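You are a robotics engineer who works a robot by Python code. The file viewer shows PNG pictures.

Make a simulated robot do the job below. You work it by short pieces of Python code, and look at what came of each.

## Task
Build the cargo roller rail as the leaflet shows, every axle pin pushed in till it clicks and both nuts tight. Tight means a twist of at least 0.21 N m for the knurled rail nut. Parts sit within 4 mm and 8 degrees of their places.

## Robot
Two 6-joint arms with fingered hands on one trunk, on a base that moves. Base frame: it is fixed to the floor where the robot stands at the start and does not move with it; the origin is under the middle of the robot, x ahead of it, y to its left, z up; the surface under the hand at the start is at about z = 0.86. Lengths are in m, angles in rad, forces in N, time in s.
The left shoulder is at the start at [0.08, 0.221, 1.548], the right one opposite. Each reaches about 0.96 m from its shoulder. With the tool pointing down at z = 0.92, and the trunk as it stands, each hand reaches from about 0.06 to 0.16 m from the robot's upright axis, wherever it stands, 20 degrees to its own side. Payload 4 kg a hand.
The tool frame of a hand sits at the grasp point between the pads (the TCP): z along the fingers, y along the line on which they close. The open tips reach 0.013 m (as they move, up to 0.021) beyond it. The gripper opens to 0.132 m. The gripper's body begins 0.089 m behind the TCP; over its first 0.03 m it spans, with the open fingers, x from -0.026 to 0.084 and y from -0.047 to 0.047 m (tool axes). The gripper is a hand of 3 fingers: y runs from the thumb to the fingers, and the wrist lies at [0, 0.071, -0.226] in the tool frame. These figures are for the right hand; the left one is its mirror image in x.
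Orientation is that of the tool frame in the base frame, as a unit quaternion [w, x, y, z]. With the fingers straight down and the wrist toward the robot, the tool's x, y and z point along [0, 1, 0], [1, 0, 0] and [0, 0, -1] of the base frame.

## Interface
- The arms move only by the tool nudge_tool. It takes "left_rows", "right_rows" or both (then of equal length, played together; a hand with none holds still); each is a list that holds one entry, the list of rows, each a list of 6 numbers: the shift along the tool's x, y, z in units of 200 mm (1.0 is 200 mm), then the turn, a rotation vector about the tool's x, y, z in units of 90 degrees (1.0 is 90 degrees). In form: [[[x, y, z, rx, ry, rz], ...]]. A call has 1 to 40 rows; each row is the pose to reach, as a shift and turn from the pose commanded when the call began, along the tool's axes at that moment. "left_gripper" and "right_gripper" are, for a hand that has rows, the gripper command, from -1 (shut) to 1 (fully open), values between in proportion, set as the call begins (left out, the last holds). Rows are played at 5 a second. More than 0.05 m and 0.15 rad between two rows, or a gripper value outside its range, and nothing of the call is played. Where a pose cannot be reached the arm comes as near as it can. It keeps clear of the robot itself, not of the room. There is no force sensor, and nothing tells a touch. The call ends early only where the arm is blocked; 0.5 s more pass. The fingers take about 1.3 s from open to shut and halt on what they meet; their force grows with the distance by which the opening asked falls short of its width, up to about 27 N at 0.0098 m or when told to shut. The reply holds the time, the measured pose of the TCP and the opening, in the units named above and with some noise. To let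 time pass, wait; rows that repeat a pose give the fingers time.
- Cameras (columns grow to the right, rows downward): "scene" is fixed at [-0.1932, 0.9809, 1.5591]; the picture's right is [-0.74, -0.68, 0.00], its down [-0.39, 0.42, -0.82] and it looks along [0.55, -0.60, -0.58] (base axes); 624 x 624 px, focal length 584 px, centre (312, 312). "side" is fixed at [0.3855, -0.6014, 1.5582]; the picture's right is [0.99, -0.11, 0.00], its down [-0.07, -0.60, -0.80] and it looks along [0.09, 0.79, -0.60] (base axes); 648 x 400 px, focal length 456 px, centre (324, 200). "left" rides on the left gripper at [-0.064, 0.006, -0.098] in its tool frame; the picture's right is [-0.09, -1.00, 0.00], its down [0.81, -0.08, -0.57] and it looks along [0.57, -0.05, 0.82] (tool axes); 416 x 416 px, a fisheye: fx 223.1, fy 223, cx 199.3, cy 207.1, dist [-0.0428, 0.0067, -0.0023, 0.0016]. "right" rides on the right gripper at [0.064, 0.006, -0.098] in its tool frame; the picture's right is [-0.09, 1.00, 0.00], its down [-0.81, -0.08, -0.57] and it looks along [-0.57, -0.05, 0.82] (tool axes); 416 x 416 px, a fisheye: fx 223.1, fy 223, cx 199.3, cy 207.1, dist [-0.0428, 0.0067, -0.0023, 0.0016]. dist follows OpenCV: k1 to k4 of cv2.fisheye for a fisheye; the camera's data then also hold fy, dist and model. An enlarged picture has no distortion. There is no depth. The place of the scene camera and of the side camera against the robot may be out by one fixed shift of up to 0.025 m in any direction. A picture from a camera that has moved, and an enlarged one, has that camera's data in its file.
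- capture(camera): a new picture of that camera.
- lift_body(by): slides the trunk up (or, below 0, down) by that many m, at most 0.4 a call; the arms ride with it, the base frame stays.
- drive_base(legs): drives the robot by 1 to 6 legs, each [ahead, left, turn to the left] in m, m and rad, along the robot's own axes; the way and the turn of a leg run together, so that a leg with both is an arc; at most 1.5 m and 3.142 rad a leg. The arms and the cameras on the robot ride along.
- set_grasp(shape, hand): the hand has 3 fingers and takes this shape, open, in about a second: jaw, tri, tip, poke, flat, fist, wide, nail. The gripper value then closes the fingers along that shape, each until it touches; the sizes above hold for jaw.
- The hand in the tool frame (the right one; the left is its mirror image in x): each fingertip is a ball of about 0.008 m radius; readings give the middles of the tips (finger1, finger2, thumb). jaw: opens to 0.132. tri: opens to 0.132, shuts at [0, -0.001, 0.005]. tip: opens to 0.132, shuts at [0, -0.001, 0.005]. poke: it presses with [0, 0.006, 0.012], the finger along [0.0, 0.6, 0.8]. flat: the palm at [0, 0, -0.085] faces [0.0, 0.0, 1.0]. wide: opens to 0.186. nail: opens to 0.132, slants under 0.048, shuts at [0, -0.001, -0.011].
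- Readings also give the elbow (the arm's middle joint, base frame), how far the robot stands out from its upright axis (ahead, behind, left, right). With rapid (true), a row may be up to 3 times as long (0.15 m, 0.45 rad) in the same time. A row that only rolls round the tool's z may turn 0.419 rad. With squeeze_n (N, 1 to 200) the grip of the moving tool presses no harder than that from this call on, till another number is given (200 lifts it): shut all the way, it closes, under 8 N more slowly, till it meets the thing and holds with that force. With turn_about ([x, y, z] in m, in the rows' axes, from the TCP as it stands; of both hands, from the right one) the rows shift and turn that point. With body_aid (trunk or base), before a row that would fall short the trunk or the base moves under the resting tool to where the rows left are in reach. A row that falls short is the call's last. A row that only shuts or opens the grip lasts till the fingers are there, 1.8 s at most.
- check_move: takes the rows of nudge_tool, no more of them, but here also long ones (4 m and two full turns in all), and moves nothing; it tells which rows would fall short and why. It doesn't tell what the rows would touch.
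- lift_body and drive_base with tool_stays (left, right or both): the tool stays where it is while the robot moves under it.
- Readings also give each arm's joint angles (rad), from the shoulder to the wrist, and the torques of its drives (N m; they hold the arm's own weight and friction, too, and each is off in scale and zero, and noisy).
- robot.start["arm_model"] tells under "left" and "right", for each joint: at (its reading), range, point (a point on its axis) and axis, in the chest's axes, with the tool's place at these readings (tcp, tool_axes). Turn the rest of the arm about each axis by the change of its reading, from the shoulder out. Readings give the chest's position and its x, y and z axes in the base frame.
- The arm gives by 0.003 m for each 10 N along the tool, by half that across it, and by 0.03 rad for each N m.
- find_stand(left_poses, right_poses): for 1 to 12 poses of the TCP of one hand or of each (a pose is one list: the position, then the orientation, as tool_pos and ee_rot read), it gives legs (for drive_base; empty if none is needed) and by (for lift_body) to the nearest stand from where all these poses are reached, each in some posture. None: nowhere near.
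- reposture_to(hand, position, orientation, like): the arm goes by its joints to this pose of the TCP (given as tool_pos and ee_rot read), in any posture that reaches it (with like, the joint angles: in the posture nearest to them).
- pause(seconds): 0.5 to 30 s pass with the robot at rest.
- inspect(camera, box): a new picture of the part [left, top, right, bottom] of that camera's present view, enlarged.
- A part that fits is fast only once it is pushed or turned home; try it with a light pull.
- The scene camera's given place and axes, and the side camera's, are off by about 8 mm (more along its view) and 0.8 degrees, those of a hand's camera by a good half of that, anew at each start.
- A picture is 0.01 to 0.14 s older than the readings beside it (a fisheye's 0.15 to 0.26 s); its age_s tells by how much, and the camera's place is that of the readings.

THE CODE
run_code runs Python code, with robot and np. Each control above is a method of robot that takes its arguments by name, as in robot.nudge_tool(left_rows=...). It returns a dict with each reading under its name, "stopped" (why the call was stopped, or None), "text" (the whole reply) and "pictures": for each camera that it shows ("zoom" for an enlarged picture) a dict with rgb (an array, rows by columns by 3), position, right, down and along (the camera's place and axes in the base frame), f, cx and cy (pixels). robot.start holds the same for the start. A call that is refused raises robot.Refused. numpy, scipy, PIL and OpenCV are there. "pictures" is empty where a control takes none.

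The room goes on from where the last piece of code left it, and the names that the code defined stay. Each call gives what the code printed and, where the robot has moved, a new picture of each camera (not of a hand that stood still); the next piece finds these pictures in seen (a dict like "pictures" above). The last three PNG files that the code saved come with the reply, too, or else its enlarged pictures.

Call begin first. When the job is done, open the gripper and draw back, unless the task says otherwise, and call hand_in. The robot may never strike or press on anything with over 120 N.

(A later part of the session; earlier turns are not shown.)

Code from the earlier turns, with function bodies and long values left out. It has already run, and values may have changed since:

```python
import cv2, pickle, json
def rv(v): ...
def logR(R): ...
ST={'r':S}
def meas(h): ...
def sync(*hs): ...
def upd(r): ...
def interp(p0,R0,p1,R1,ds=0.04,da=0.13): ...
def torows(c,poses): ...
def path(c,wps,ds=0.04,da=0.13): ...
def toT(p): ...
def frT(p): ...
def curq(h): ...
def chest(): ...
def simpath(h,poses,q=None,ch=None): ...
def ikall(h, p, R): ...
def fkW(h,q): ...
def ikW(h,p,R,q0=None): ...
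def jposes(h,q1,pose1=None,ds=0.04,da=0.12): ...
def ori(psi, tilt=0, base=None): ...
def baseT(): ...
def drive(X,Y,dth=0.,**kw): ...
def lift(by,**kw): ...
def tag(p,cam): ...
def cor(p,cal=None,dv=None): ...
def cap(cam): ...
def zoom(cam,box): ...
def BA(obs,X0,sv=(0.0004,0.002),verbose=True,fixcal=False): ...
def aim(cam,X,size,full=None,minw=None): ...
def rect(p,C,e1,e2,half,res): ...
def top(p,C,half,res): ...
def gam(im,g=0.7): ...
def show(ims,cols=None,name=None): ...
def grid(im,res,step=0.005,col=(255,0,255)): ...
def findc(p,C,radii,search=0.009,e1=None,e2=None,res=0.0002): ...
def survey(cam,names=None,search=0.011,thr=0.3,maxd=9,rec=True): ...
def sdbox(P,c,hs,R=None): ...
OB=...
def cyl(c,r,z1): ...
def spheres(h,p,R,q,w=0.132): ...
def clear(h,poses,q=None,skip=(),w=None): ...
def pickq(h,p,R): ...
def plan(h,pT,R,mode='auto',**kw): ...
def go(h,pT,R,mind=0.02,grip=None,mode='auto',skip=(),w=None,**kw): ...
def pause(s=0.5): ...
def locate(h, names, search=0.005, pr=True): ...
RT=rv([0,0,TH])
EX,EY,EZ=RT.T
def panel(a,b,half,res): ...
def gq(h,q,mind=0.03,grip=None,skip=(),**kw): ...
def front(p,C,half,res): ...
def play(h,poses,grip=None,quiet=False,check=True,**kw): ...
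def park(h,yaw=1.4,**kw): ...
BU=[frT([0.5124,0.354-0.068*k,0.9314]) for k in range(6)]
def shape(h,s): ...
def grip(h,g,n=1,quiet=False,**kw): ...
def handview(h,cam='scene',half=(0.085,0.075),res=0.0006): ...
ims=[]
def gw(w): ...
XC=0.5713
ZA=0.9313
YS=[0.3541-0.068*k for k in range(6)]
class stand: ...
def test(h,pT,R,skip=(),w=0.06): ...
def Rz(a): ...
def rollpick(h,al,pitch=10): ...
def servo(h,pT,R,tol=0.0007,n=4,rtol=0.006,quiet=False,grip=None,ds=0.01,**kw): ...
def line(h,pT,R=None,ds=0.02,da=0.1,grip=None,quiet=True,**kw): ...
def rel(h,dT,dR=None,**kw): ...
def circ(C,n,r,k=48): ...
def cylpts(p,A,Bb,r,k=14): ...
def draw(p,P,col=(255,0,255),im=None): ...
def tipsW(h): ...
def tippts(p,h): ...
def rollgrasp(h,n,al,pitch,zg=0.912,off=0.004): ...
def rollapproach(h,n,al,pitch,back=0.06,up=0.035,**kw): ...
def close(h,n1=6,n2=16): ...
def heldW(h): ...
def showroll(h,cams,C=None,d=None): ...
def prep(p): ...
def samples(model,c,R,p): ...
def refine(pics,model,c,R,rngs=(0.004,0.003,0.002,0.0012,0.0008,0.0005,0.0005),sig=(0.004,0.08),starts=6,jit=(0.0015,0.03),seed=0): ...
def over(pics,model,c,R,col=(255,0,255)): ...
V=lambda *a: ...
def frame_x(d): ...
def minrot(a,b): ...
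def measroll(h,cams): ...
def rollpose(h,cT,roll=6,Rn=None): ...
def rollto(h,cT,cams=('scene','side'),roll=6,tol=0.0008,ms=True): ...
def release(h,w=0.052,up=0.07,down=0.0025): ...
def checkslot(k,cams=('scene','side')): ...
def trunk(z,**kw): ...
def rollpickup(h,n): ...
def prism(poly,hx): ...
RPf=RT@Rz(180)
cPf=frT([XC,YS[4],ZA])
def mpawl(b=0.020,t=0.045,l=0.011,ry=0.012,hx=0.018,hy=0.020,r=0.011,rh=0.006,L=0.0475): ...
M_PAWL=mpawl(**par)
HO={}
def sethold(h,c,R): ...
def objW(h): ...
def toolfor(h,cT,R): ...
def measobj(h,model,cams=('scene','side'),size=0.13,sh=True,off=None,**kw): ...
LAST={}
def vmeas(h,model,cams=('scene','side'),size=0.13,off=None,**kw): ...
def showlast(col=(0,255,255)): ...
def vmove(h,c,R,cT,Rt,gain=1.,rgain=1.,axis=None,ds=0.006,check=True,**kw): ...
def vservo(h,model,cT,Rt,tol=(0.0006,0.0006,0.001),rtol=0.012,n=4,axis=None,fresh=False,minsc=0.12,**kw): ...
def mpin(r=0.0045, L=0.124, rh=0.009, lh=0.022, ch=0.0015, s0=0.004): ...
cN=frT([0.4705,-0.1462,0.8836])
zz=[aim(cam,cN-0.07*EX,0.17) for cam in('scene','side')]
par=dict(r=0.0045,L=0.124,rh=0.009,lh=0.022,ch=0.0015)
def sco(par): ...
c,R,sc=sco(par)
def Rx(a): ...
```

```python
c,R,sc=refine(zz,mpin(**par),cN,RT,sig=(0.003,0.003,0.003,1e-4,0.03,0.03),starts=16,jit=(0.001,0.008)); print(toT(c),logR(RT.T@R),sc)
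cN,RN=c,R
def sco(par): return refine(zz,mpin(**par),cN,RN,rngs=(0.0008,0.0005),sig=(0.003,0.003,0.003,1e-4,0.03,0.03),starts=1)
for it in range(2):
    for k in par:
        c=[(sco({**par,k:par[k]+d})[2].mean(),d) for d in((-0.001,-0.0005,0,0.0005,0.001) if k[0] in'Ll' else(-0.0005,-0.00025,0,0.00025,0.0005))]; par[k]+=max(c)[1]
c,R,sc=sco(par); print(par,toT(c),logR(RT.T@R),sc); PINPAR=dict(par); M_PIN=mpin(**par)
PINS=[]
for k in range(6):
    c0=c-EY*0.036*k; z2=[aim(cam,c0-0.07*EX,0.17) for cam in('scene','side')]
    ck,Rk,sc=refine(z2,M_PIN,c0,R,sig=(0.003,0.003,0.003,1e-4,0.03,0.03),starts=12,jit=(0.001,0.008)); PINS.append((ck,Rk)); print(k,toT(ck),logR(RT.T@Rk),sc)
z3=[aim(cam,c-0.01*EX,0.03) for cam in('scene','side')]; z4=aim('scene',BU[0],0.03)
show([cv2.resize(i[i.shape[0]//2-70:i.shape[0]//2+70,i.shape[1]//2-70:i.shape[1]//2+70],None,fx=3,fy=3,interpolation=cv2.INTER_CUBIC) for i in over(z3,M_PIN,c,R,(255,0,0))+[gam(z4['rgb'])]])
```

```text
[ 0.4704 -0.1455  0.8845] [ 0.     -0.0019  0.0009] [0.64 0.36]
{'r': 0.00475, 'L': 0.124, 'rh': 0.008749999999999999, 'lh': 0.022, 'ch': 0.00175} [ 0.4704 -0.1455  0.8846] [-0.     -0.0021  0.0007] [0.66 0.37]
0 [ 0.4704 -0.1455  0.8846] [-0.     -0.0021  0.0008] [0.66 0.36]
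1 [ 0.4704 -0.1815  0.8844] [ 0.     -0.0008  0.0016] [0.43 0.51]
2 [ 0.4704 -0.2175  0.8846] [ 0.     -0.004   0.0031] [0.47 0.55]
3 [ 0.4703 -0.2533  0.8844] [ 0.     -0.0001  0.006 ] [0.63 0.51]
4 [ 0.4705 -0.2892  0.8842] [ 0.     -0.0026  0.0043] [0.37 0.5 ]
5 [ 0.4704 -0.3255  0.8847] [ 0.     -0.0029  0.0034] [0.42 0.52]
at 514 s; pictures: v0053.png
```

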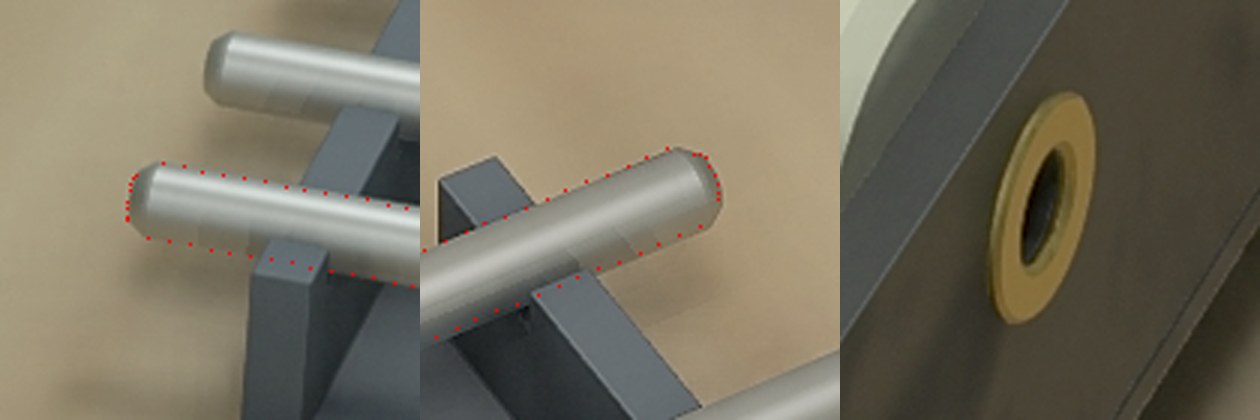

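```python
drive(-0.01,0.10); trunk(1.54)
GX=0.0825   # grip centre behind the tip
def pinapproach(k,roll=-20):
    c,R=PINS[k]; Rg=Rx(roll)@ori(-90); g=toT(c-GX*R[:,0]-0.0043*Rg[:,2]); zt=RT.T@Rg[:,2]
    go('right',g-0.06*zt,Rg,grip=gw(0.019),w=0.03,quiet=True)
    line('right',g-0.022*zt,ds=0.012); servo('right',g-0.022*zt,Rg,tol=0.001,n=2,rtol=0.01)
    rel('right',0.022*zt,ds=0.005); servo('right',g,Rg,tol=0.0007,n=3,rtol=0.01)
    z=aim('right',frT(g),0.09); c2,R2,sc=refine([z],M_PIN,c,R,sig=(0.002,0.002,0.0005,1e-4,0.003,0.02),starts=6,jit=(0.001,0.005))
    print('pin seen from hand, shift',(RT.T@(c2-c)*1000).round(1),sc)
    zz=[z,aim('scene',frT(g),0.09),aim('side',frT(g),0.09)]
    show([draw(z,np.r_[tippts(z,'right'),samples(M_PIN,c,R,z)[0]],(255,0,0)) for z in zz])
go('right',[0.36,-0.25,1.08],Rx(-15)@ori(-110,15))
pinapproach(0)
```

```text
base [-0.0066  0.0954 -0.0013] None
chest [-0.046, 0.0863, 1.5417] None
right at [ 0.3608 -0.2495  1.076 ] err mm [ 0.8  0.5 -4. ] rot [-0.003  0.001 -0.001] w 0.0541
servo 1 at [ 0.3876 -0.1365  0.9091] err [-0.3  0.1  0. ] rot [-1.  2. -4.] cmd-tgt [-0.8 -1.5  1.4]
servo 3 at [ 0.3883 -0.1437  0.8891] err [0.4 0.4 0.7] rot [-2.  2.  5.] cmd-tgt [ 0.1 -1.6  2.1]
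pin seen from hand, shift [-0.1  0.2  0. ] [0.47]
at 529 s; pictures: scene, right, left, side, v0054.png
```

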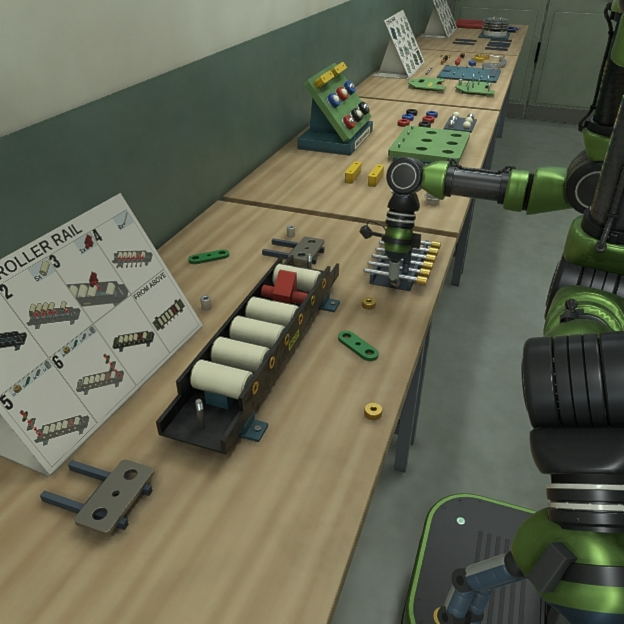

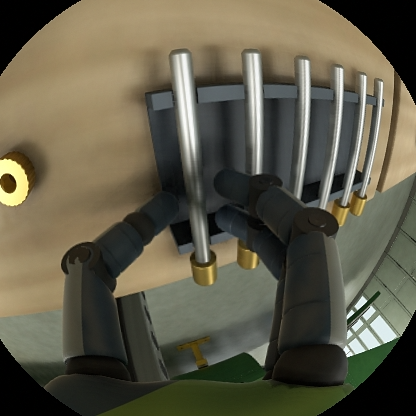

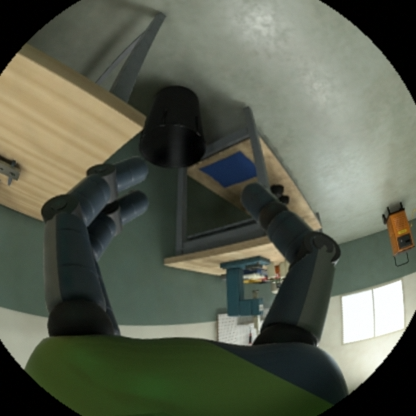

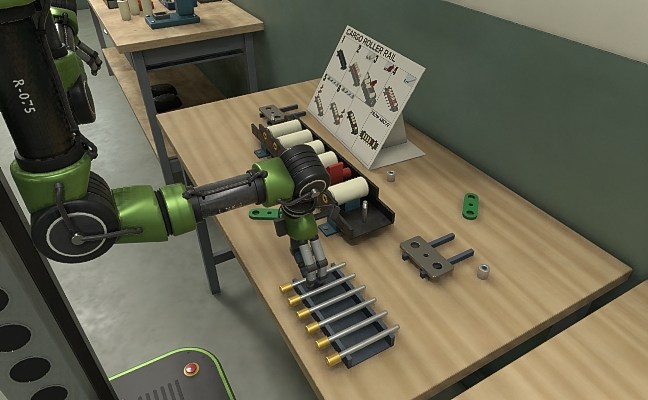

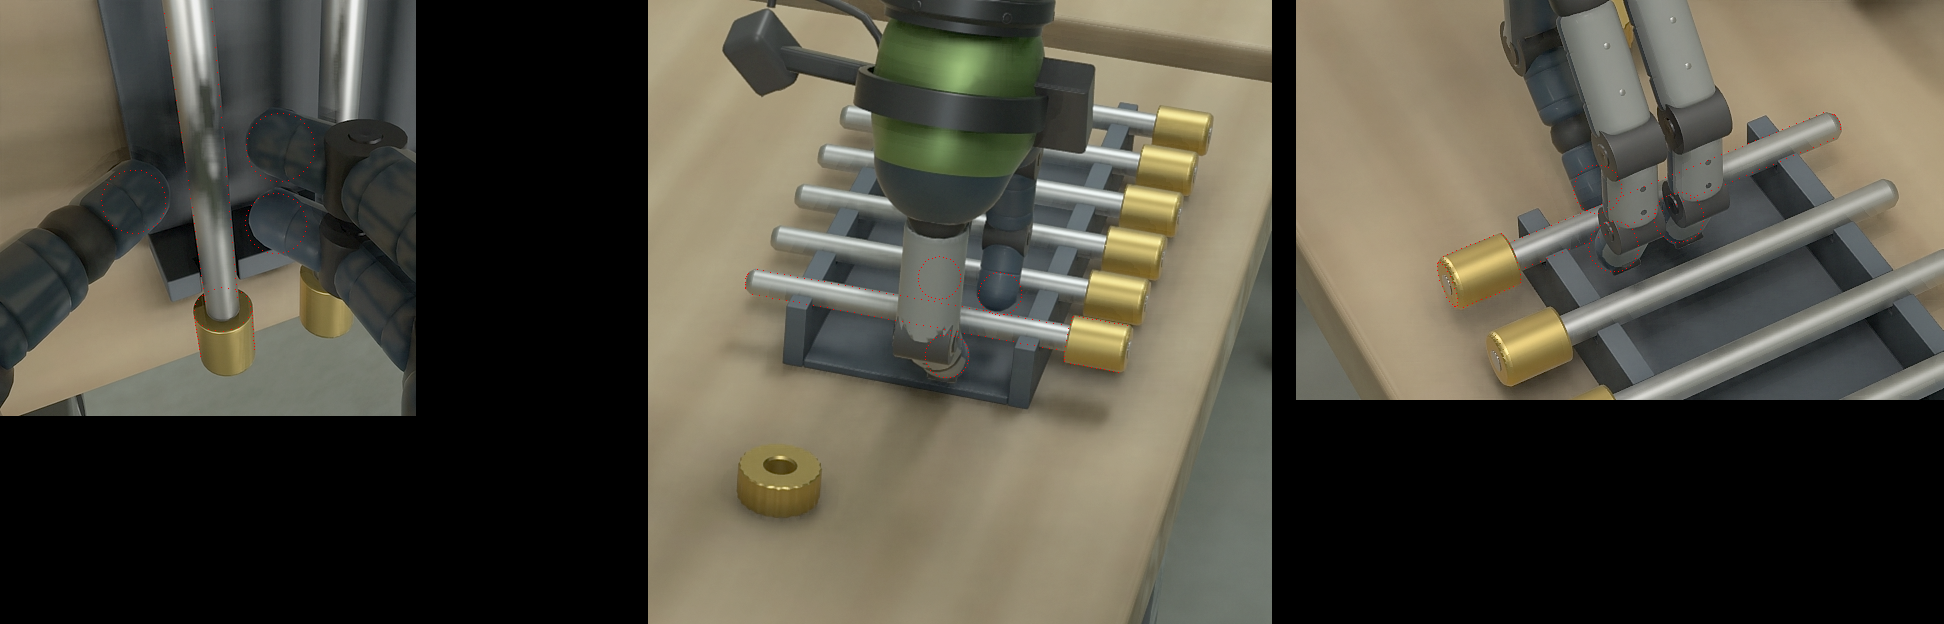

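```python
PK=dict(size=0.17,off=V(-0.065,0,0),sig=(0.003,0.003,0.003,1e-4,0.05,0.05),starts=14,jit=(0.0012,0.012))
def pinpickup(k):
    close('right',6,14); pause(); assert 0.003<ST['r']['right_grip_width']<0.0115
    sethold('right',*PINS[k]); rel('right',[0,0,0.015],ds=0.004); rel('right',[0,0,0.045],ds=0.015); pause()
    c,R=vmeas('right',M_PIN,cams=('scene','side','right'),**{**PK,'starts':24,'jit':(0.002,0.03)}); print('held',toT(c),RT.T@R[:,0],LAST['shift']*1000,LAST['sc'],ST['r']['right_grip_width'])
def pinpose(tip,roll=-5):
    R=Rx(roll)@ori(-90); R=minrot(R@HO['right'][1][:,0],EX)@R
    return np.asarray(tip)-toT(R@HO['right'][0]),R
XB=0.5118
def pinfront(s):
    pT,R=pinpose([XB-0.025,YS[s],ZA])
    go('right',pT+[0,0,0.03],R,quiet=True); line('right',pT,ds=0.01); pause()
    c,R=vmeas('right',M_PIN,**{**PK,'starts':24}); print('front',toT(c),RT.T@R[:,0],LAST['shift']*1000,LAST['sc'])
pinpickup(0); showlast((255,0,0)); pinfront(0); showlast((255,0,0))
```

```text
w 0.0056 [[0.0118, 0.0113, 0.0051], [-0.0117, 0.011, 0.0054], [-0.0008, -0.0125, 0.0036]]
w 0.005 [[0.0118, 0.011, 0.0048], [-0.0117, 0.0103, 0.0058], [0.0003, -0.0102, 0.0038]]
held [ 0.4694 -0.147   0.9479] [ 0.9998 -0.0113  0.0154] [-1.5309  0.2844 -1.0892] [0.44 0.26 0.17] 0.0054
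front [0.4872 0.353  0.9333] [ 0.9997 -0.0093  0.0205] [ 0.2614 -1.465   4.085 ] [0.39 0.44]
at 541 s; pictures: scene, right, side, v0055.png, v0056.png
```

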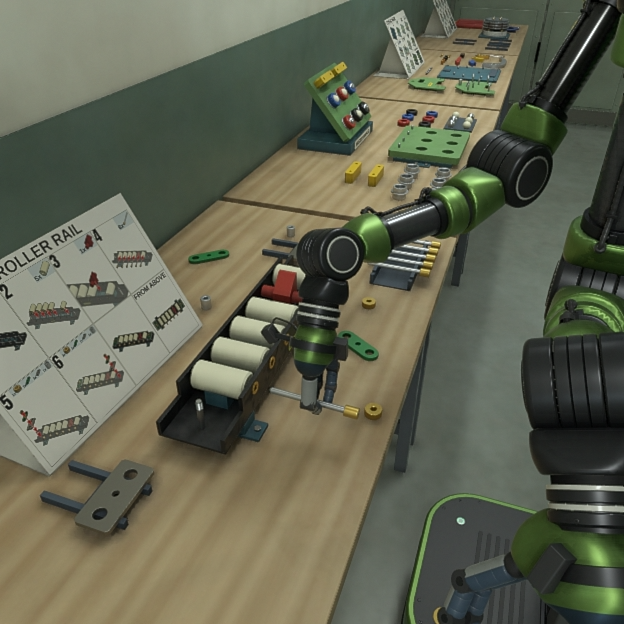

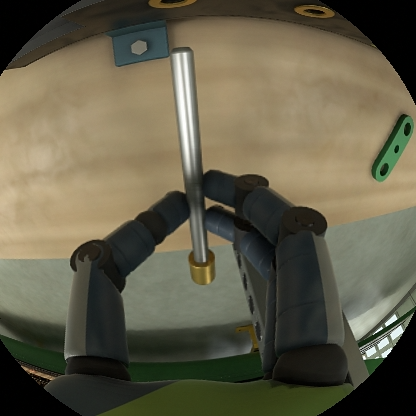

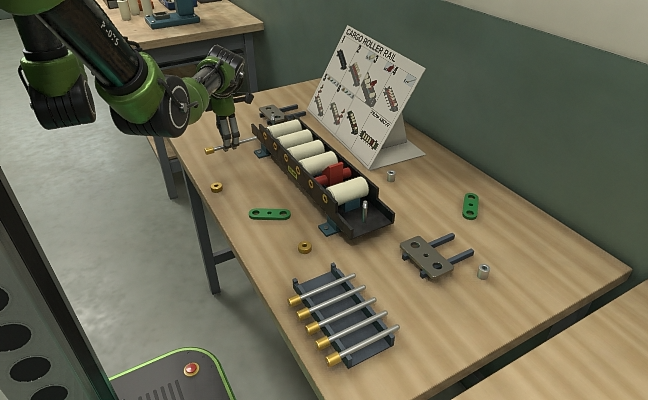

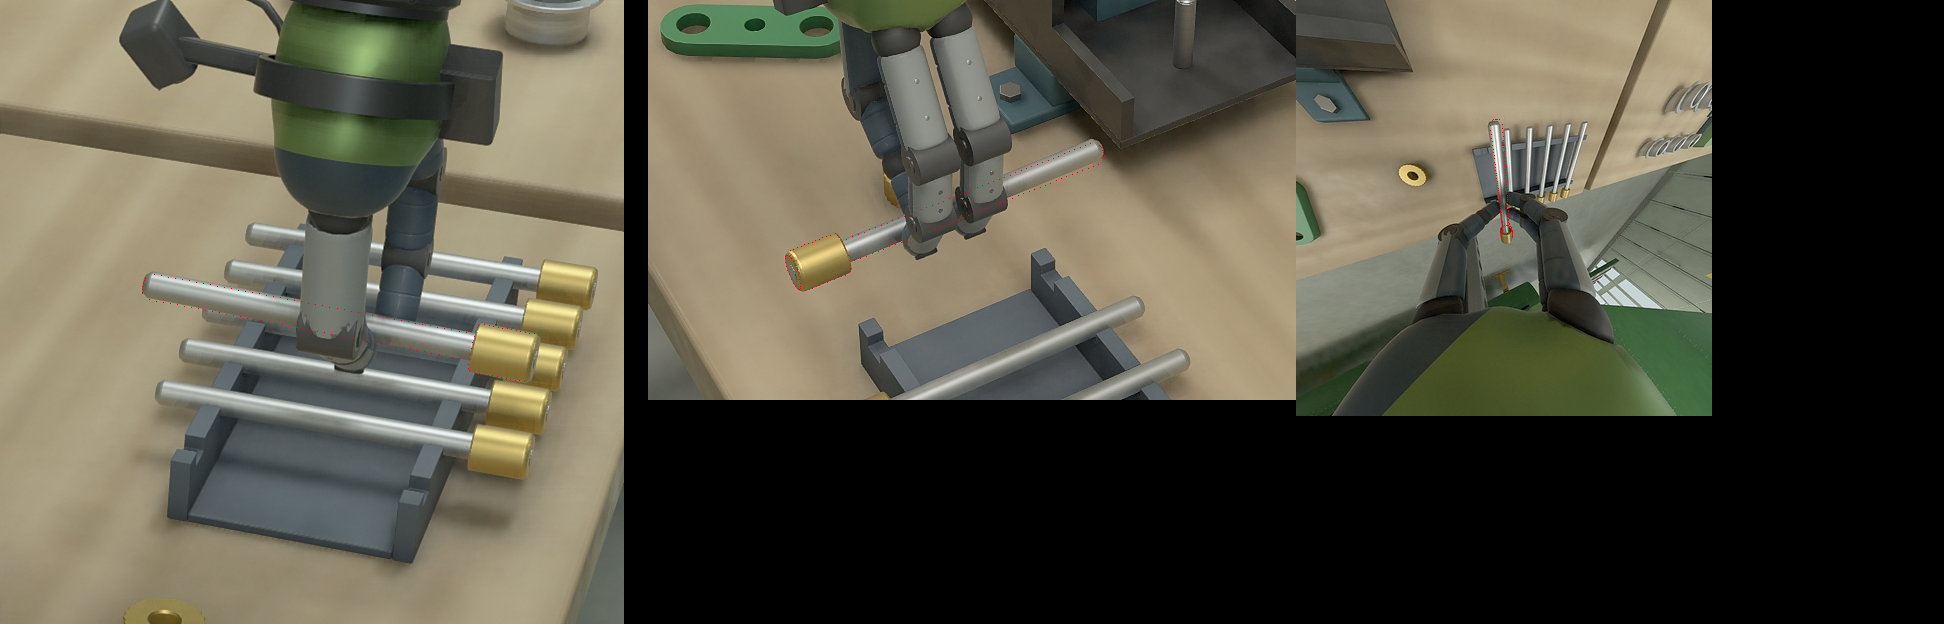

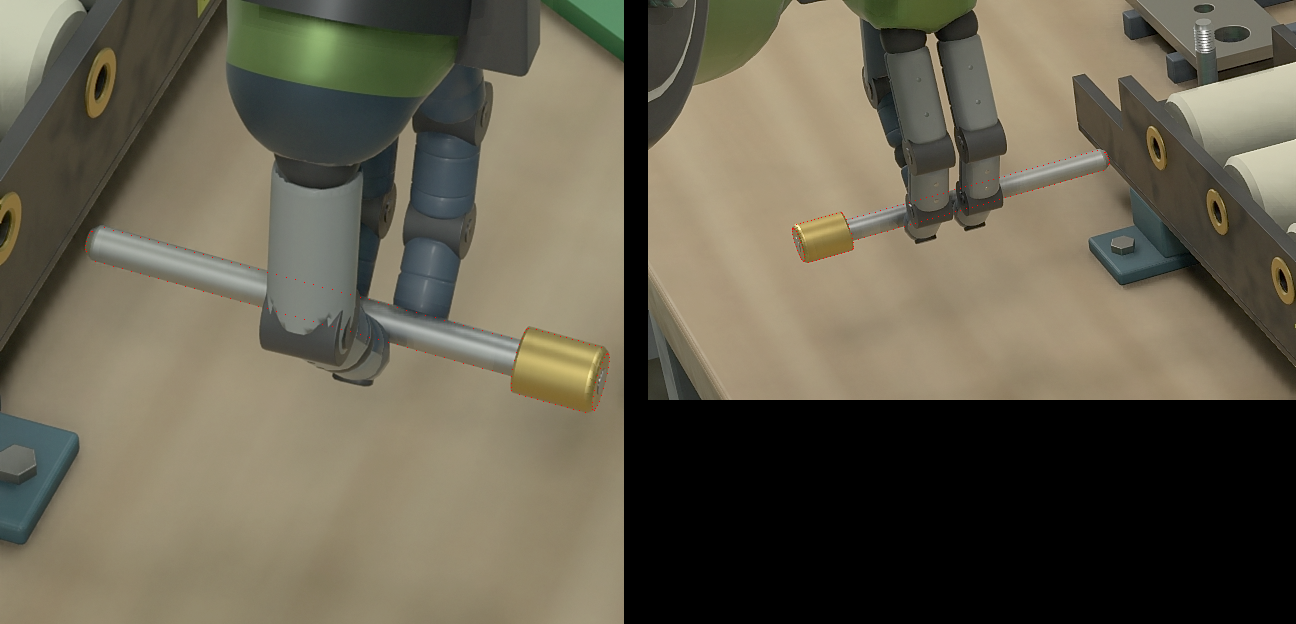

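```python
def mpart(depth):
    m=list(M_PIN)
    if depth>-0.002:
        e=-(depth+0.004)
        m=([('cyl',V(-0.120,0,0),V(e,0,0),0.00475,max(4,int(45*(e+0.12)/0.117)))] if e>-0.117 else [])+[m[1],m[2],m[4]]
    return m
def pinfeed(s,depths=(0.006,0.018,0.035,0.056)):
    ok=vservo('right',M_PIN,[XB-0.004,YS[s],ZA-0.0002],RT,tol=(0.0015,0.0006,0.0006),rtol=0.008,axis=0,n=6,**PK)
    c,R=LAST['c'],LAST['R']; e=toT(c)-[XB,YS[s],ZA]; assert np.hypot(e[1],e[2])<0.0012
    for d in depths:
        tgt=np.array([XB+d,YS[s],ZA-0.0003]); Rt=minrot(R[:,0],EX)@R; t=toT(c); tgt2=np.r_[tgt[0],t[1:]+0.6*(tgt-t)[1:]]
        vmove('right',c,R,tgt2,Rt,rgain=0.5,ds=0.003); pause()
        c,R=vmeas('right',mpart(d),**{**PK,'off':V(-0.075-d/2,0,0),'size':0.16-d})
        e=toT(c)-tgt; print('  depth',d,'err',(e*1000).round(1),'dir',(RT.T@R[:,0])[1:].round(3),'shift',(LAST['shift']*1000).round(1),LAST['sc'])
        if e[0]<-0.003 or LAST['sc'].min()<0.1: showlast((255,0,0)); raise RuntimeError('pin lags')
    showlast((255,0,0))
pinfeed(0)
```

```text
1 err [0.  1.6 0.7] rot [ 0.  2. -1.] shift [ 0.1  0.5 -0.1] [0.38 0.36]
  2 err [0.4 0.6 0.6] rot [ 0. -5.  8.] shift [-1.5  0.2  0.8] [0.38 0.38]
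  3 err [-0.5  0.1  0.4] rot [ 0. -5. -1.] shift [ 1.2  0.2 -0.9] [0.36 0.37]
  depth 0.006 err [-0.2 -0.4  0.5] dir [0.    0.003] shift [-0.7  0.2  0.5] [0.38 0.38]
  depth 0.018 err [-0.9 -0.1  0.4] dir [0.001 0.012] shift [ 0.6 -0.1  0.1] [0.38 0.37]
  depth 0.035 err [ 0.1  0.1 -0.7] dir [-0.006 -0.001] shift [-0.4 -0.2  0.8] [0.34 0.32]
  depth 0.056 err [-3.   0.2 -0.3] dir [-0.003  0.007] shift [-0.  -0.1 -0.1] [0.4  0.38]
at 553 s; pictures: scene, right, side, v0057.png
```

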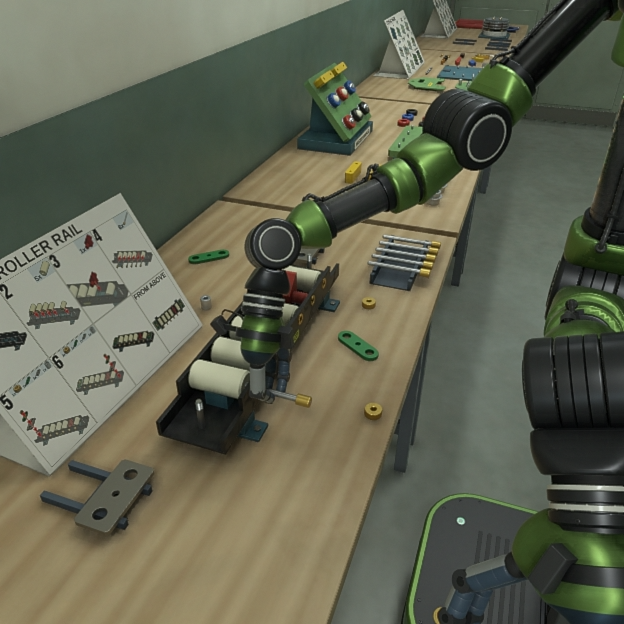

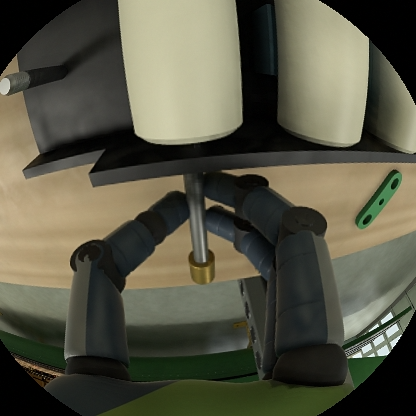

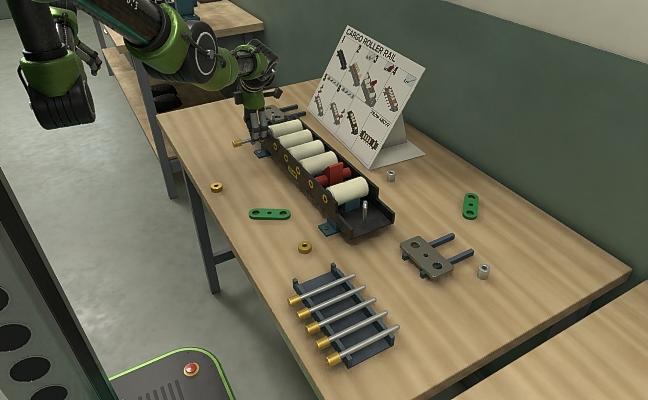

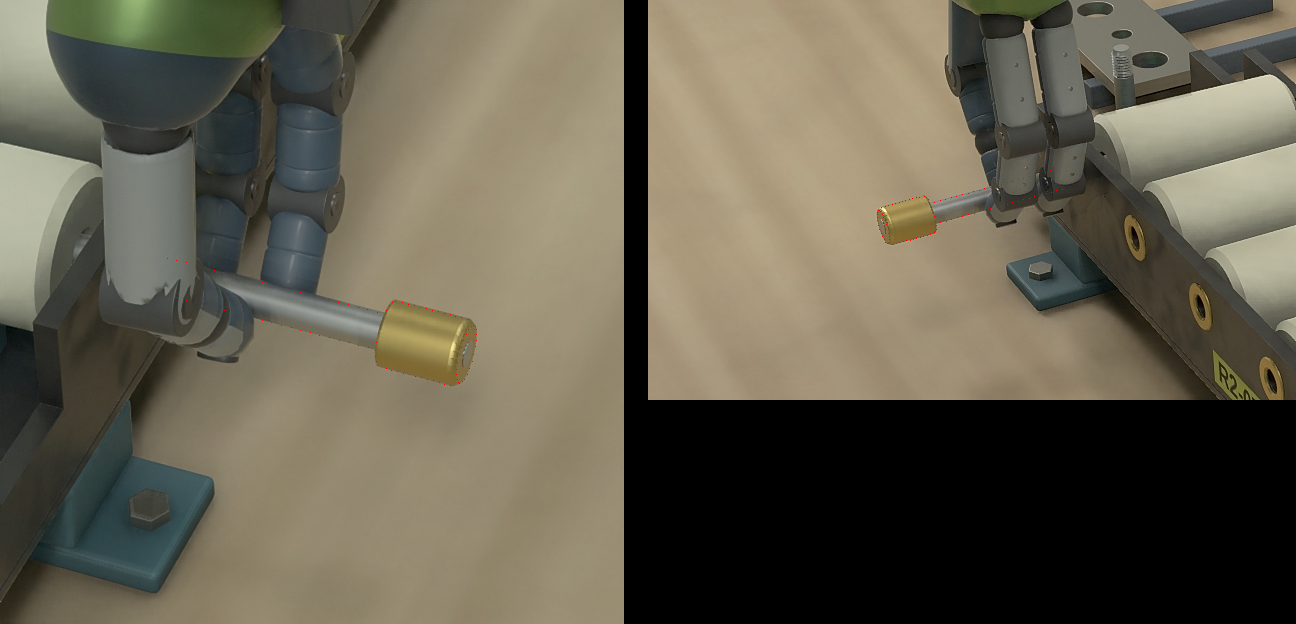

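```python
def pinrelease():
    grip('right',gw(0.024),2,squeeze_n=8,quiet=True); pause()
    rel('right',[-0.003,0,0.02],ds=0.006); rel('right',[-0.02,0,0.06],ds=0.02)
def pinwhere(s,depth,sh=True,starts=10):
    c0=frT([XB+depth,YS[s],ZA]); zz=[aim(cam,c0-EX*(0.075+depth/2),max(0.06,0.16-depth)) for cam in('scene','side')]
    c,R,sc=refine(zz,mpart(depth),c0,RT,sig=(0.004,0.001,0.001,1e-4,0.03,0.03),starts=starts,jit=(0.002,0.01))
    t=toT(c); print('pin',s+1,'depth %.1f'%((t[0]-XB)*1000),'head end',toT(c-0.146*R[:,0]),'dir',(RT.T@R[:,0])[1:].round(3),sc)
    LAST.update(zz=zz,model=mpart(depth),c=c,R=R,sc=sc)
    if sh: showlast((255,0,0))
    return t[0]-XB,c-0.146*R[:,0]
pinrelease(); go('right',[0.40,-0.2,1.05],Rx(-20)@ori(-95,5),quiet=True); pause()
dep,hd=pinwhere(0,0.053,sh=False)
shape('left','poke'); print(ST['r']['left_fingertips'])
RK_=ori(0,56); PKP=V(0,0.006,0.012)
def pokepose(pt,R=RK_): return np.asarray(pt)-toT(R@PKP)
print(plan('left',[0.36,0.45,1.06],RK_,'joint')[1])
for s in(0,2,5):
    for x in(0.40,0.49): print(s,x,test('left',pokepose([x,YS[s],ZA]),RK_,w=0.0))
```

```text
pin 1 depth 53.3 head end [0.4191 0.3553 0.9304] dir [-0.007  0.005] [0.45 0.01]
[[-0.0119, 0.013, -0.0197], [0.0111, 0.0125, -0.0193], [-0.0004, 0.0258, -0.0119]]
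{'d': (0.176, 'rail', 10, 1), 'e': 0.0, 'marg': 0.24, 'jump': 0.13, 'q': array([ 0.75, -0.49,  2.32,  0.19, -1.62, -0.72])}
0 0.4 ((0.056, 'table'), 2, 0.59, [0.22, -0.54, 1.97, 0.06, -1.17, -0.23])
0 0.49 ((0.018, 'rail'), 0, 0.74, [0.15, -0.3, 1.82, 0.04, -1.24, -0.15])
2 0.4 ((0.056, 'table'), 2, 0.62, [-0.52, -0.48, 1.94, -0.14, -1.23, 0.55])
2 0.49 ((0.018, 'rail'), 0, 0.74, [-0.36, -0.26, 1.79, -0.1, -1.27, 0.38])
5 0.4 ((0.056, 'table'), 2, 0.6, [-1.05, -0.08, 1.63, -0.24, -1.41, 1.08])
5 0.49 ((0.018, 'rail'), 1, 0.66, [-0.86, 0.06, 1.47, -0.21, -1.35, 0.89])
at 563 s; pictures: scene, right, left, side, 1320_zoom.png, 1322_zoom.png
```

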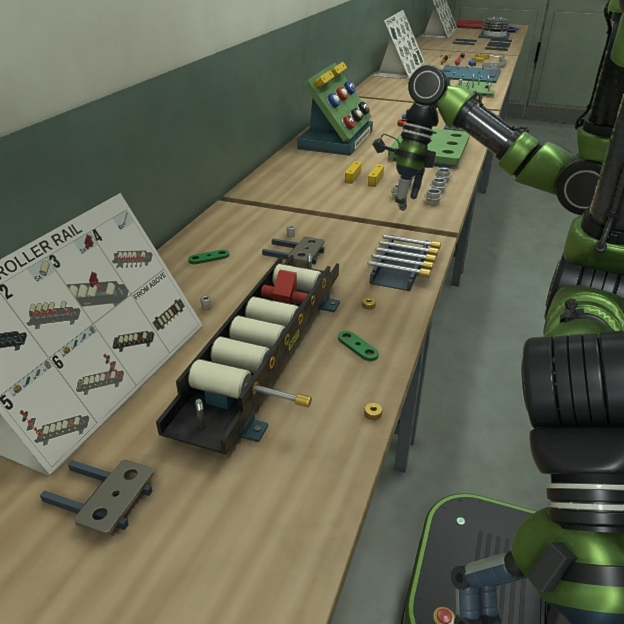

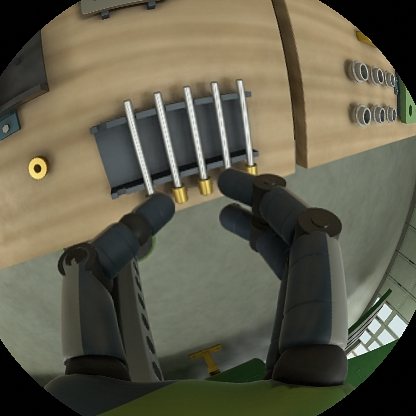

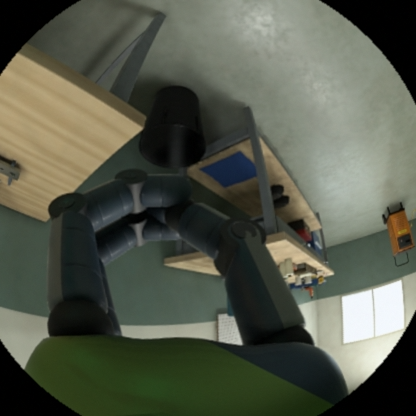

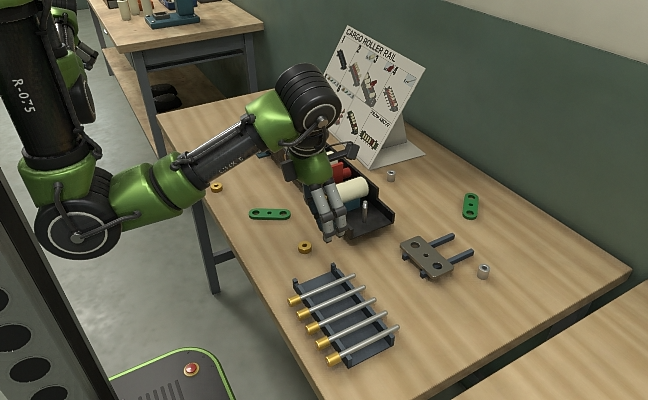

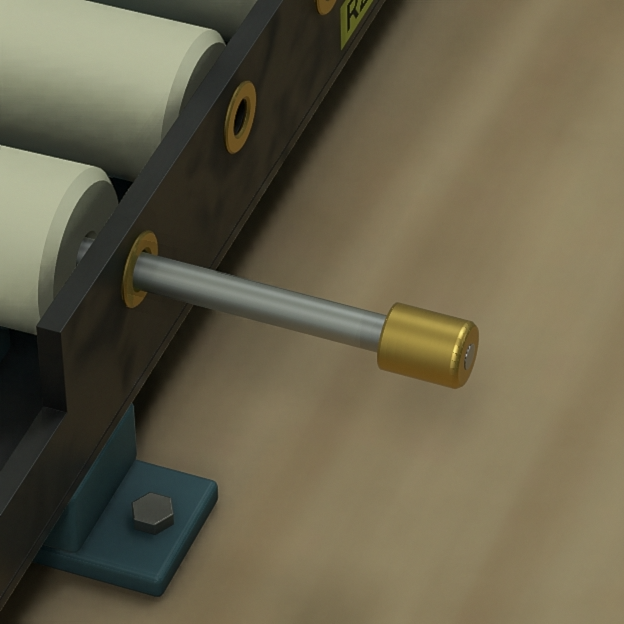

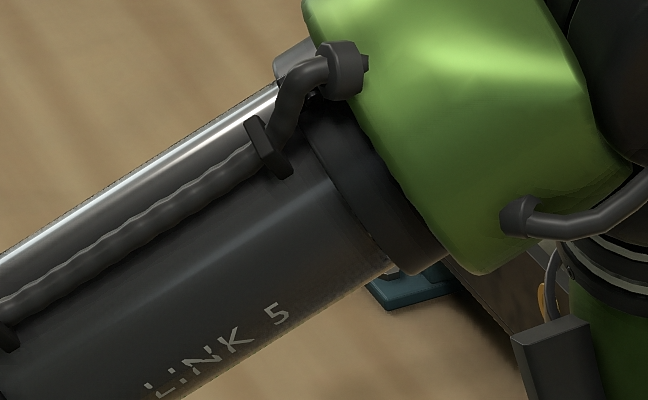

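```python
go('right',[0.40,-0.28,0.99],Rx(-25)@ori(-100,5),quiet=True)
r=pause(1); print(r['left_fingertips'],r['left_grip_width'])
go('left',[0.36,0.45,1.06],RK_,mode='joint'); pause(); print(ST['r']['left_fingertips'])
ims=[]
for g in (None,1):
    if g is not None: grip('left',g,5); pause()
    p,R=meas('left'); C=p+R@[0,0,-0.03]; z=aim('scene',C,0.18); ims.append(draw(z,tippts(z,'left')))
show(ims)
```

```text
[[-0.0118, 0.0134, -0.0214], [0.0119, 0.0144, -0.0206], [0.0005, 0.026, -0.0133]] 0.0001
CHECK: left hand would fall short: row 9, 10, 11 (row 9: the arm would meet the robot's body; short by 0.021 m and 0.07 rad; no clear posture reaches the last pose from here; it does with the base 0.1 m ahead and 0.0 to the left; it does with the tool turned by [-0.105, 0.244, 0.0] rad about the base axes; with body_aid the robot looks for a place from which the rows are in reach)
left fingertips at the last pose, as now bent (base frame): [[0.146, 0.541, 1.083], [0.138, 0.564, 1.083], [0.154, 0.557, 1.089]]
Traceback (most recent call last):
  File "code69", line 4, in <module>
    go('left',[0.36,0.45,1.06],RK_,mode='joint'); pause(); print(ST['r']['left_fingertips'])
    ~~^^^^^^^^^^^^^^^^^^^^^^^^^^^^^^^^^^^^^^^^^^
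  File "code19", line 61, in go
    r=play(h,ps,grip,**kw)
  File "code31", line 12, in play
    if 'every row is in reach' not in t: print('CHECK:',t); raise RuntimeError('reach')
                                                            ^^^^^^^^^^^^^^^^^^^^^^^^^^^
RuntimeError: reach
at 565 s; pictures: scene, right, side
```

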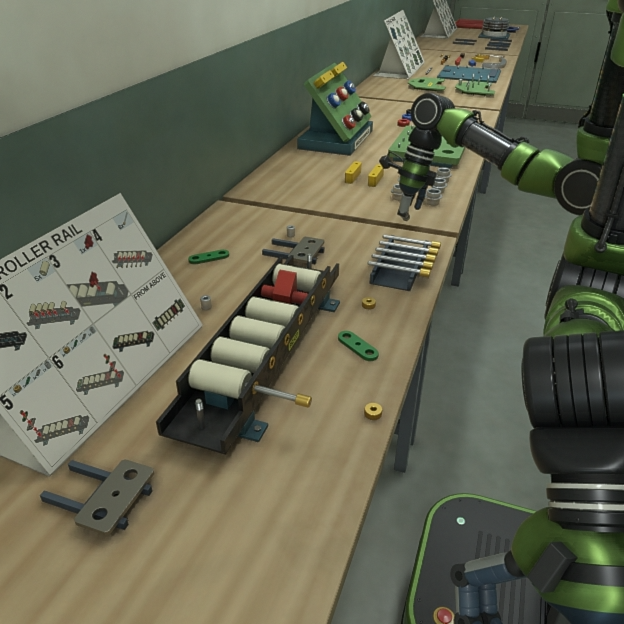

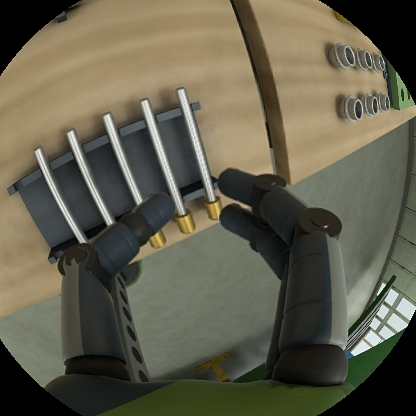

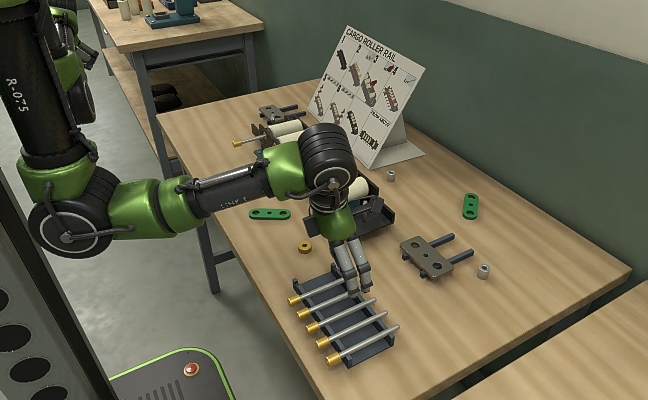

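```python
grip('left',1,5); 
r=shape('left','jaw'); print(r['left_fingertips']); grip('left',1,3)
r=shape('left','poke'); print(r['text']); r=pause(1); print(r['left_fingertips'])
go('left',[0.46,0.48,1.06],RK_,mode='joint'); pause(); print(ST['r']['left_fingertips'])
p,R=meas('left'); C=p+R@[0,0,-0.03]; z=aim('scene',C,0.18); show(draw(z,tippts(z,'left')))
```

```text
w 0.0001 [[-0.0118, 0.0134, -0.0214], [0.0119, 0.0144, -0.0206], [0.0005, 0.026, -0.0133]]
[[-0.012, 0.0717, 0.007], [0.0123, 0.068, 0.0068], [-0.0001, -0.0669, 0.0078]]
w 0.1317 [[-0.0122, 0.074, 0.0055], [0.0113, 0.0747, 0.005], [0.0, -0.0756, 0.0044]]
clock: 569.5
left_tool_pos: [-0.1739, 0.7344, 1.0793]
left_ee_rot: [-0.164, 0.8, 0.546, 0.189]
left_grip_width: 0.0
left_shape: poke
left_fingertips: [[-0.0126, 0.0118, -0.0206], [0.0117, 0.0136, -0.0192], [-0.0006, 0.0246, -0.0121]]
left_joint angles: [1.428, -0.192, 0.0, 2.183, -0.375, -1.182, -2.023]
left_joint torques: [0.64, 7.25, 1.54, 8.79, -0.58, 0.45, 0.03]
left_elbow: [-0.0489, 0.289, 1.1637]
right_tool_pos: [0.4777, -0.0975, 0.9905]
right_ee_rot: [0.195, 0.968, 0.123, 0.102]
right_grip_width: 0.0236
right_shape: jaw
right_fingertips: [[0.0125, 0.0204, 0.005], [-0.0123, 0.02, 0.0055], [0.0003, -0.0203, 0.0037]]
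right_joint angles: [0.396, -0.148, 0.0, 1.993, 0.316, -1.766, 1.347]
right_joint torques: [0.38, 7.52, 1.77, 7.3, 0.17, -0.24, 0.18]
right_elbow: [0.0999, -0.0857, 1.1657]
trunk travel left (down, up): [-0.793, 0.047]
robot x, y, heading: [-0.0439, 0.0849, 0.407]
stands out: [0.487, 0.29, 0.664, 0.416]
chest position: [-0.0448, 0.0855, 1.5417]
chest axes: [[0.9186, 0.3951, -0.0009], [-0.3951, 0.9186, -0.0003], [0.0007, 0.0006, 1.0]]
[[-0.0117, 0.0136, -0.0222], [0.0116, 0.0144, -0.0221], [0.0, 0.0267, -0.0144]]
left at [0.4602 0.4802 1.0575] err mm [ 0.2  0.2 -2.5] rot [0.001 0.003 0.003] w 0.0
[[-0.0117, 0.0136, -0.0222], [0.0116, 0.0144, -0.0221], [0.0, 0.0267, -0.0144]]
at 574 s; pictures: scene, left, side, v0058.png
```

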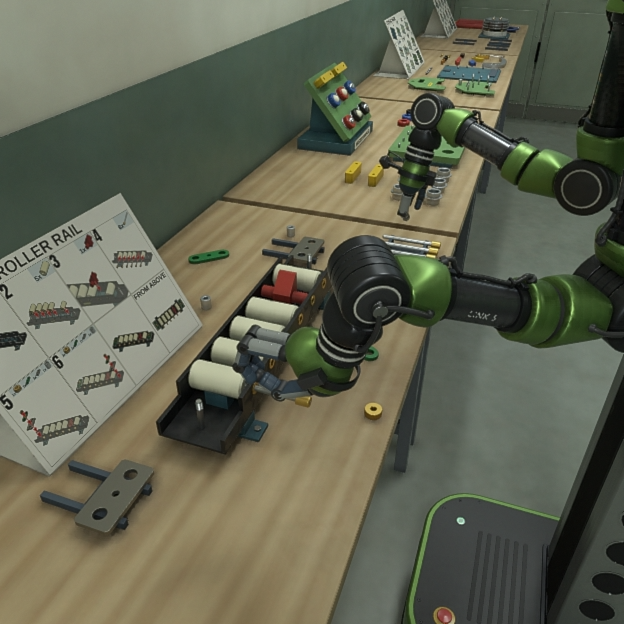

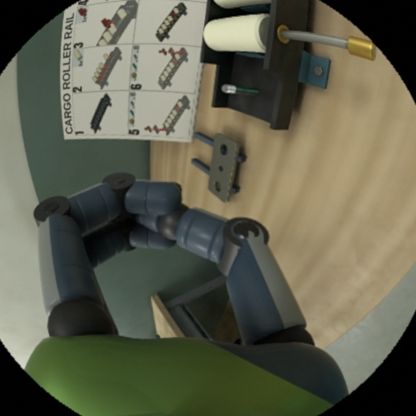

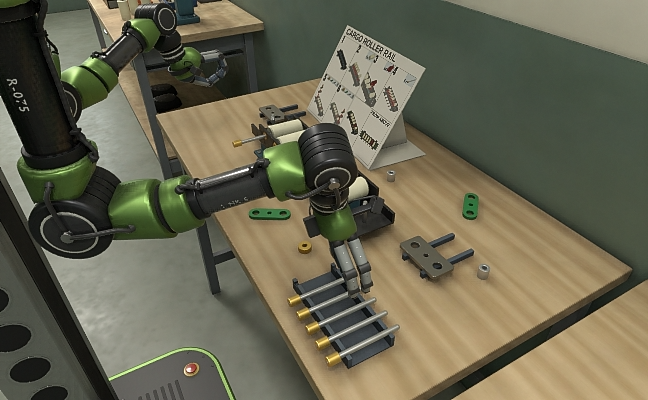

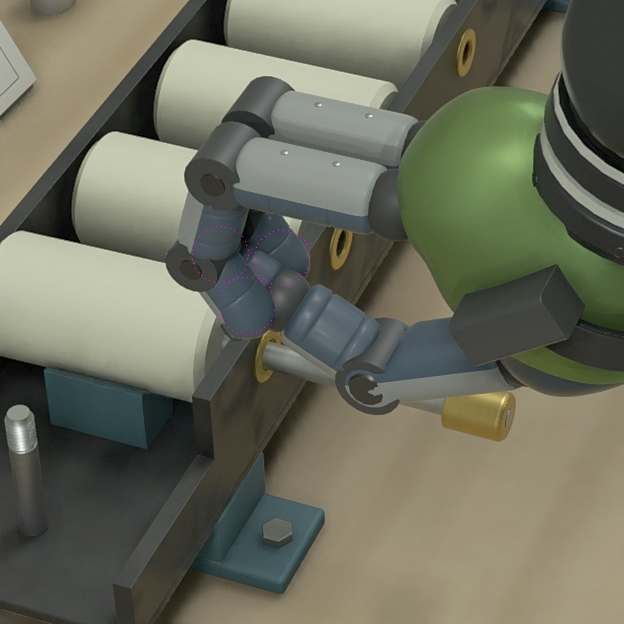

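```python
for pre in ('jawshut','fist','flat'):
    if pre=='jawshut': shape('left','jaw'); pause(); grip('left',-1,1,quiet=True,squeeze_n=200); pause()
    else: shape('left',pre); pause()
    a=ST['r']['left_fingertips']; shape('left','poke'); r=pause(1); print(pre,a,'->',r['left_fingertips'])
    if r['left_fingertips'][2][2]>0: break
p,R=meas('left'); C=p+R@[0,0,-0.03]; z=aim('scene',C,0.18); show(draw(z,tippts(z,'left')))
```

```text
jawshut [[-0.012, 0.0039, 0.0036], [0.0118, 0.0022, 0.0041], [-0.0001, 0.0004, 0.002]] -> [[-0.0127, 0.0145, -0.0209], [0.0118, 0.0134, -0.0214], [-0.0002, 0.0256, -0.0127]]
fist [[-0.0123, -0.0342, -0.0761], [0.0126, -0.0337, -0.0759], [-0.0006, 0.0003, 0.0065]] -> [[-0.0122, -0.0159, -0.042], [0.0119, -0.0159, -0.0422], [-0.0002, 0.0387, -0.0169]]
flat [[-0.0121, -0.014, 0.0062], [0.0122, -0.0135, 0.0047], [-0.0002, 0.0291, -0.0026]] -> [[-0.012, -0.0149, -0.0374], [0.0123, -0.0143, -0.0369], [0.0005, 0.0394, -0.0179]]
at 592 s; pictures: scene, side, v0059.png
```

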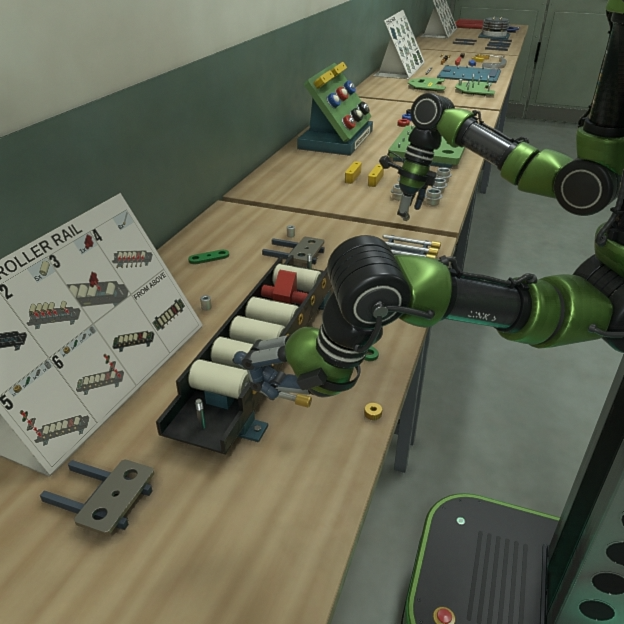

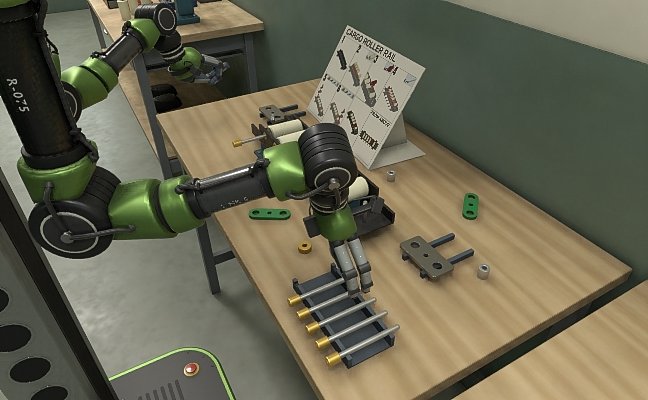

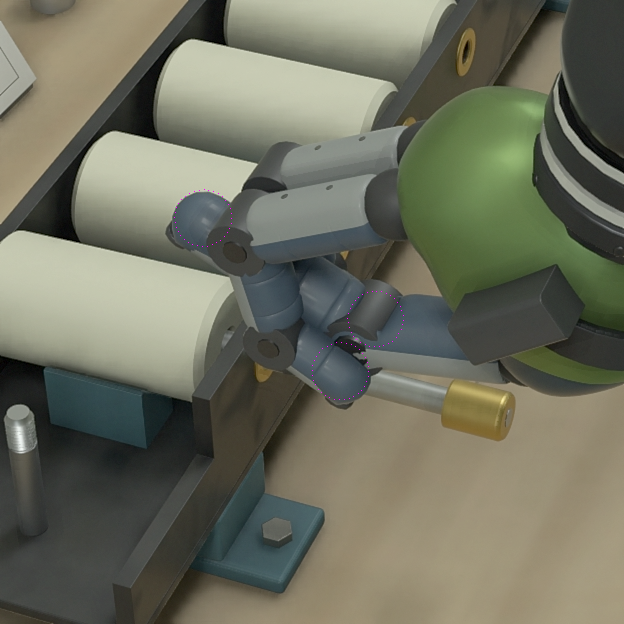

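```python
shape('left','jaw'); pause(1); grip('left',1,3); pause(); grip('left',gw(0.05),3); pause()
TT=np.array(ST['r']['left_fingertips'][2]); print(TT)
RK_=ori(0,62)
def pokepose(pt,R=RK_):   # pt: where the front of the thumb ball is to be
    return np.asarray(pt)-[0.009,0,0]-toT(R@V(0,-0.0338,0.004))
for s in(0,2,5):
    for x in(0.41,0.49): print(s,x,test('left',pokepose([x,YS[s],ZA]),RK_,w=0.05))
dep,hd=pinwhere(0,0.053,sh=False)
g=pokepose(toT(hd)-[0.008,0,0])
go('left',g+[-0.005,0.0,0.05],RK_); line('left',g,ds=0.01); servo('left',g,RK_,rtol=0.01)
zz=[aim(cam,hd,0.10) for cam in('scene','side','left')]; show([draw(z,tippts(z,'left'),(255,0,0)) for z in zz])
```

```text
w 0.1318 [[-0.0124, 0.0736, 0.0064], [0.0124, 0.0732, 0.0053], [0.0004, -0.075, 0.0044]]
w 0.0505 [[-0.0124, 0.0329, 0.0052], [0.0117, 0.0331, 0.005], [-0.0005, -0.0341, 0.004]]
[-0.0005 -0.0341  0.004 ]
0 0.41 ((0.064, 'table'), 2, 0.55, [0.21, -0.53, 2.01, 0.08, -1.11, -0.23])
0 0.49 ((0.021, 'rail'), 2, 0.69, [0.14, -0.32, 1.87, 0.06, -1.18, -0.15])
2 0.41 ((0.064, 'table'), 2, 0.59, [-0.51, -0.47, 1.98, -0.2, -1.18, 0.56])
2 0.49 ((0.021, 'rail'), 2, 0.72, [-0.37, -0.28, 1.84, -0.14, -1.21, 0.39])
5 0.41 ((0.064, 'table'), 2, 0.61, [-1.04, -0.08, 1.66, -0.33, -1.39, 1.07])
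5 0.49 ((0.021, 'rail'), 2, 0.68, [-0.86, 0.05, 1.52, -0.3, -1.33, 0.9])
pin 1 depth 53.4 head end [0.4192 0.3547 0.9297] dir [-0.004  0.009] [0.16 0.47]
CHECK: left hand would fall short: row 3, 4 (row 3: the arm would meet the robot's body; short by 0.031 m and 0.017 rad; another posture of the arm reaches the last pose; with body_aid the robot looks for a place from which the rows are in reach)
left fingertips at the last pose, as now bent (base frame): [[0.258, 0.485, 1.038], [0.248, 0.507, 1.038], [0.223, 0.484, 0.979]]
Traceback (most recent call last):
  File "code72", line 11, in <module>
    go('left',g+[-0.005,0.0,0.05],RK_); line('left',g,ds=0.01); servo('left',g,RK_,rtol=0.01)
    ~~^^^^^^^^^^^^^^^^^^^^^^^^^^^^^^^^
  File "code19", line 61, in go
    r=play(h,ps,grip,**kw)
  File "code31", line 12, in play
    if 'every row is in reach' not in t: print('CHECK:',t); raise RuntimeError('reach')
                                                            ^^^^^^^^^^^^^^^^^^^^^^^^^^^
RuntimeError: reach
at 599 s; pictures: scene, left, side, 1365_zoom.png, 1367_zoom.png
```

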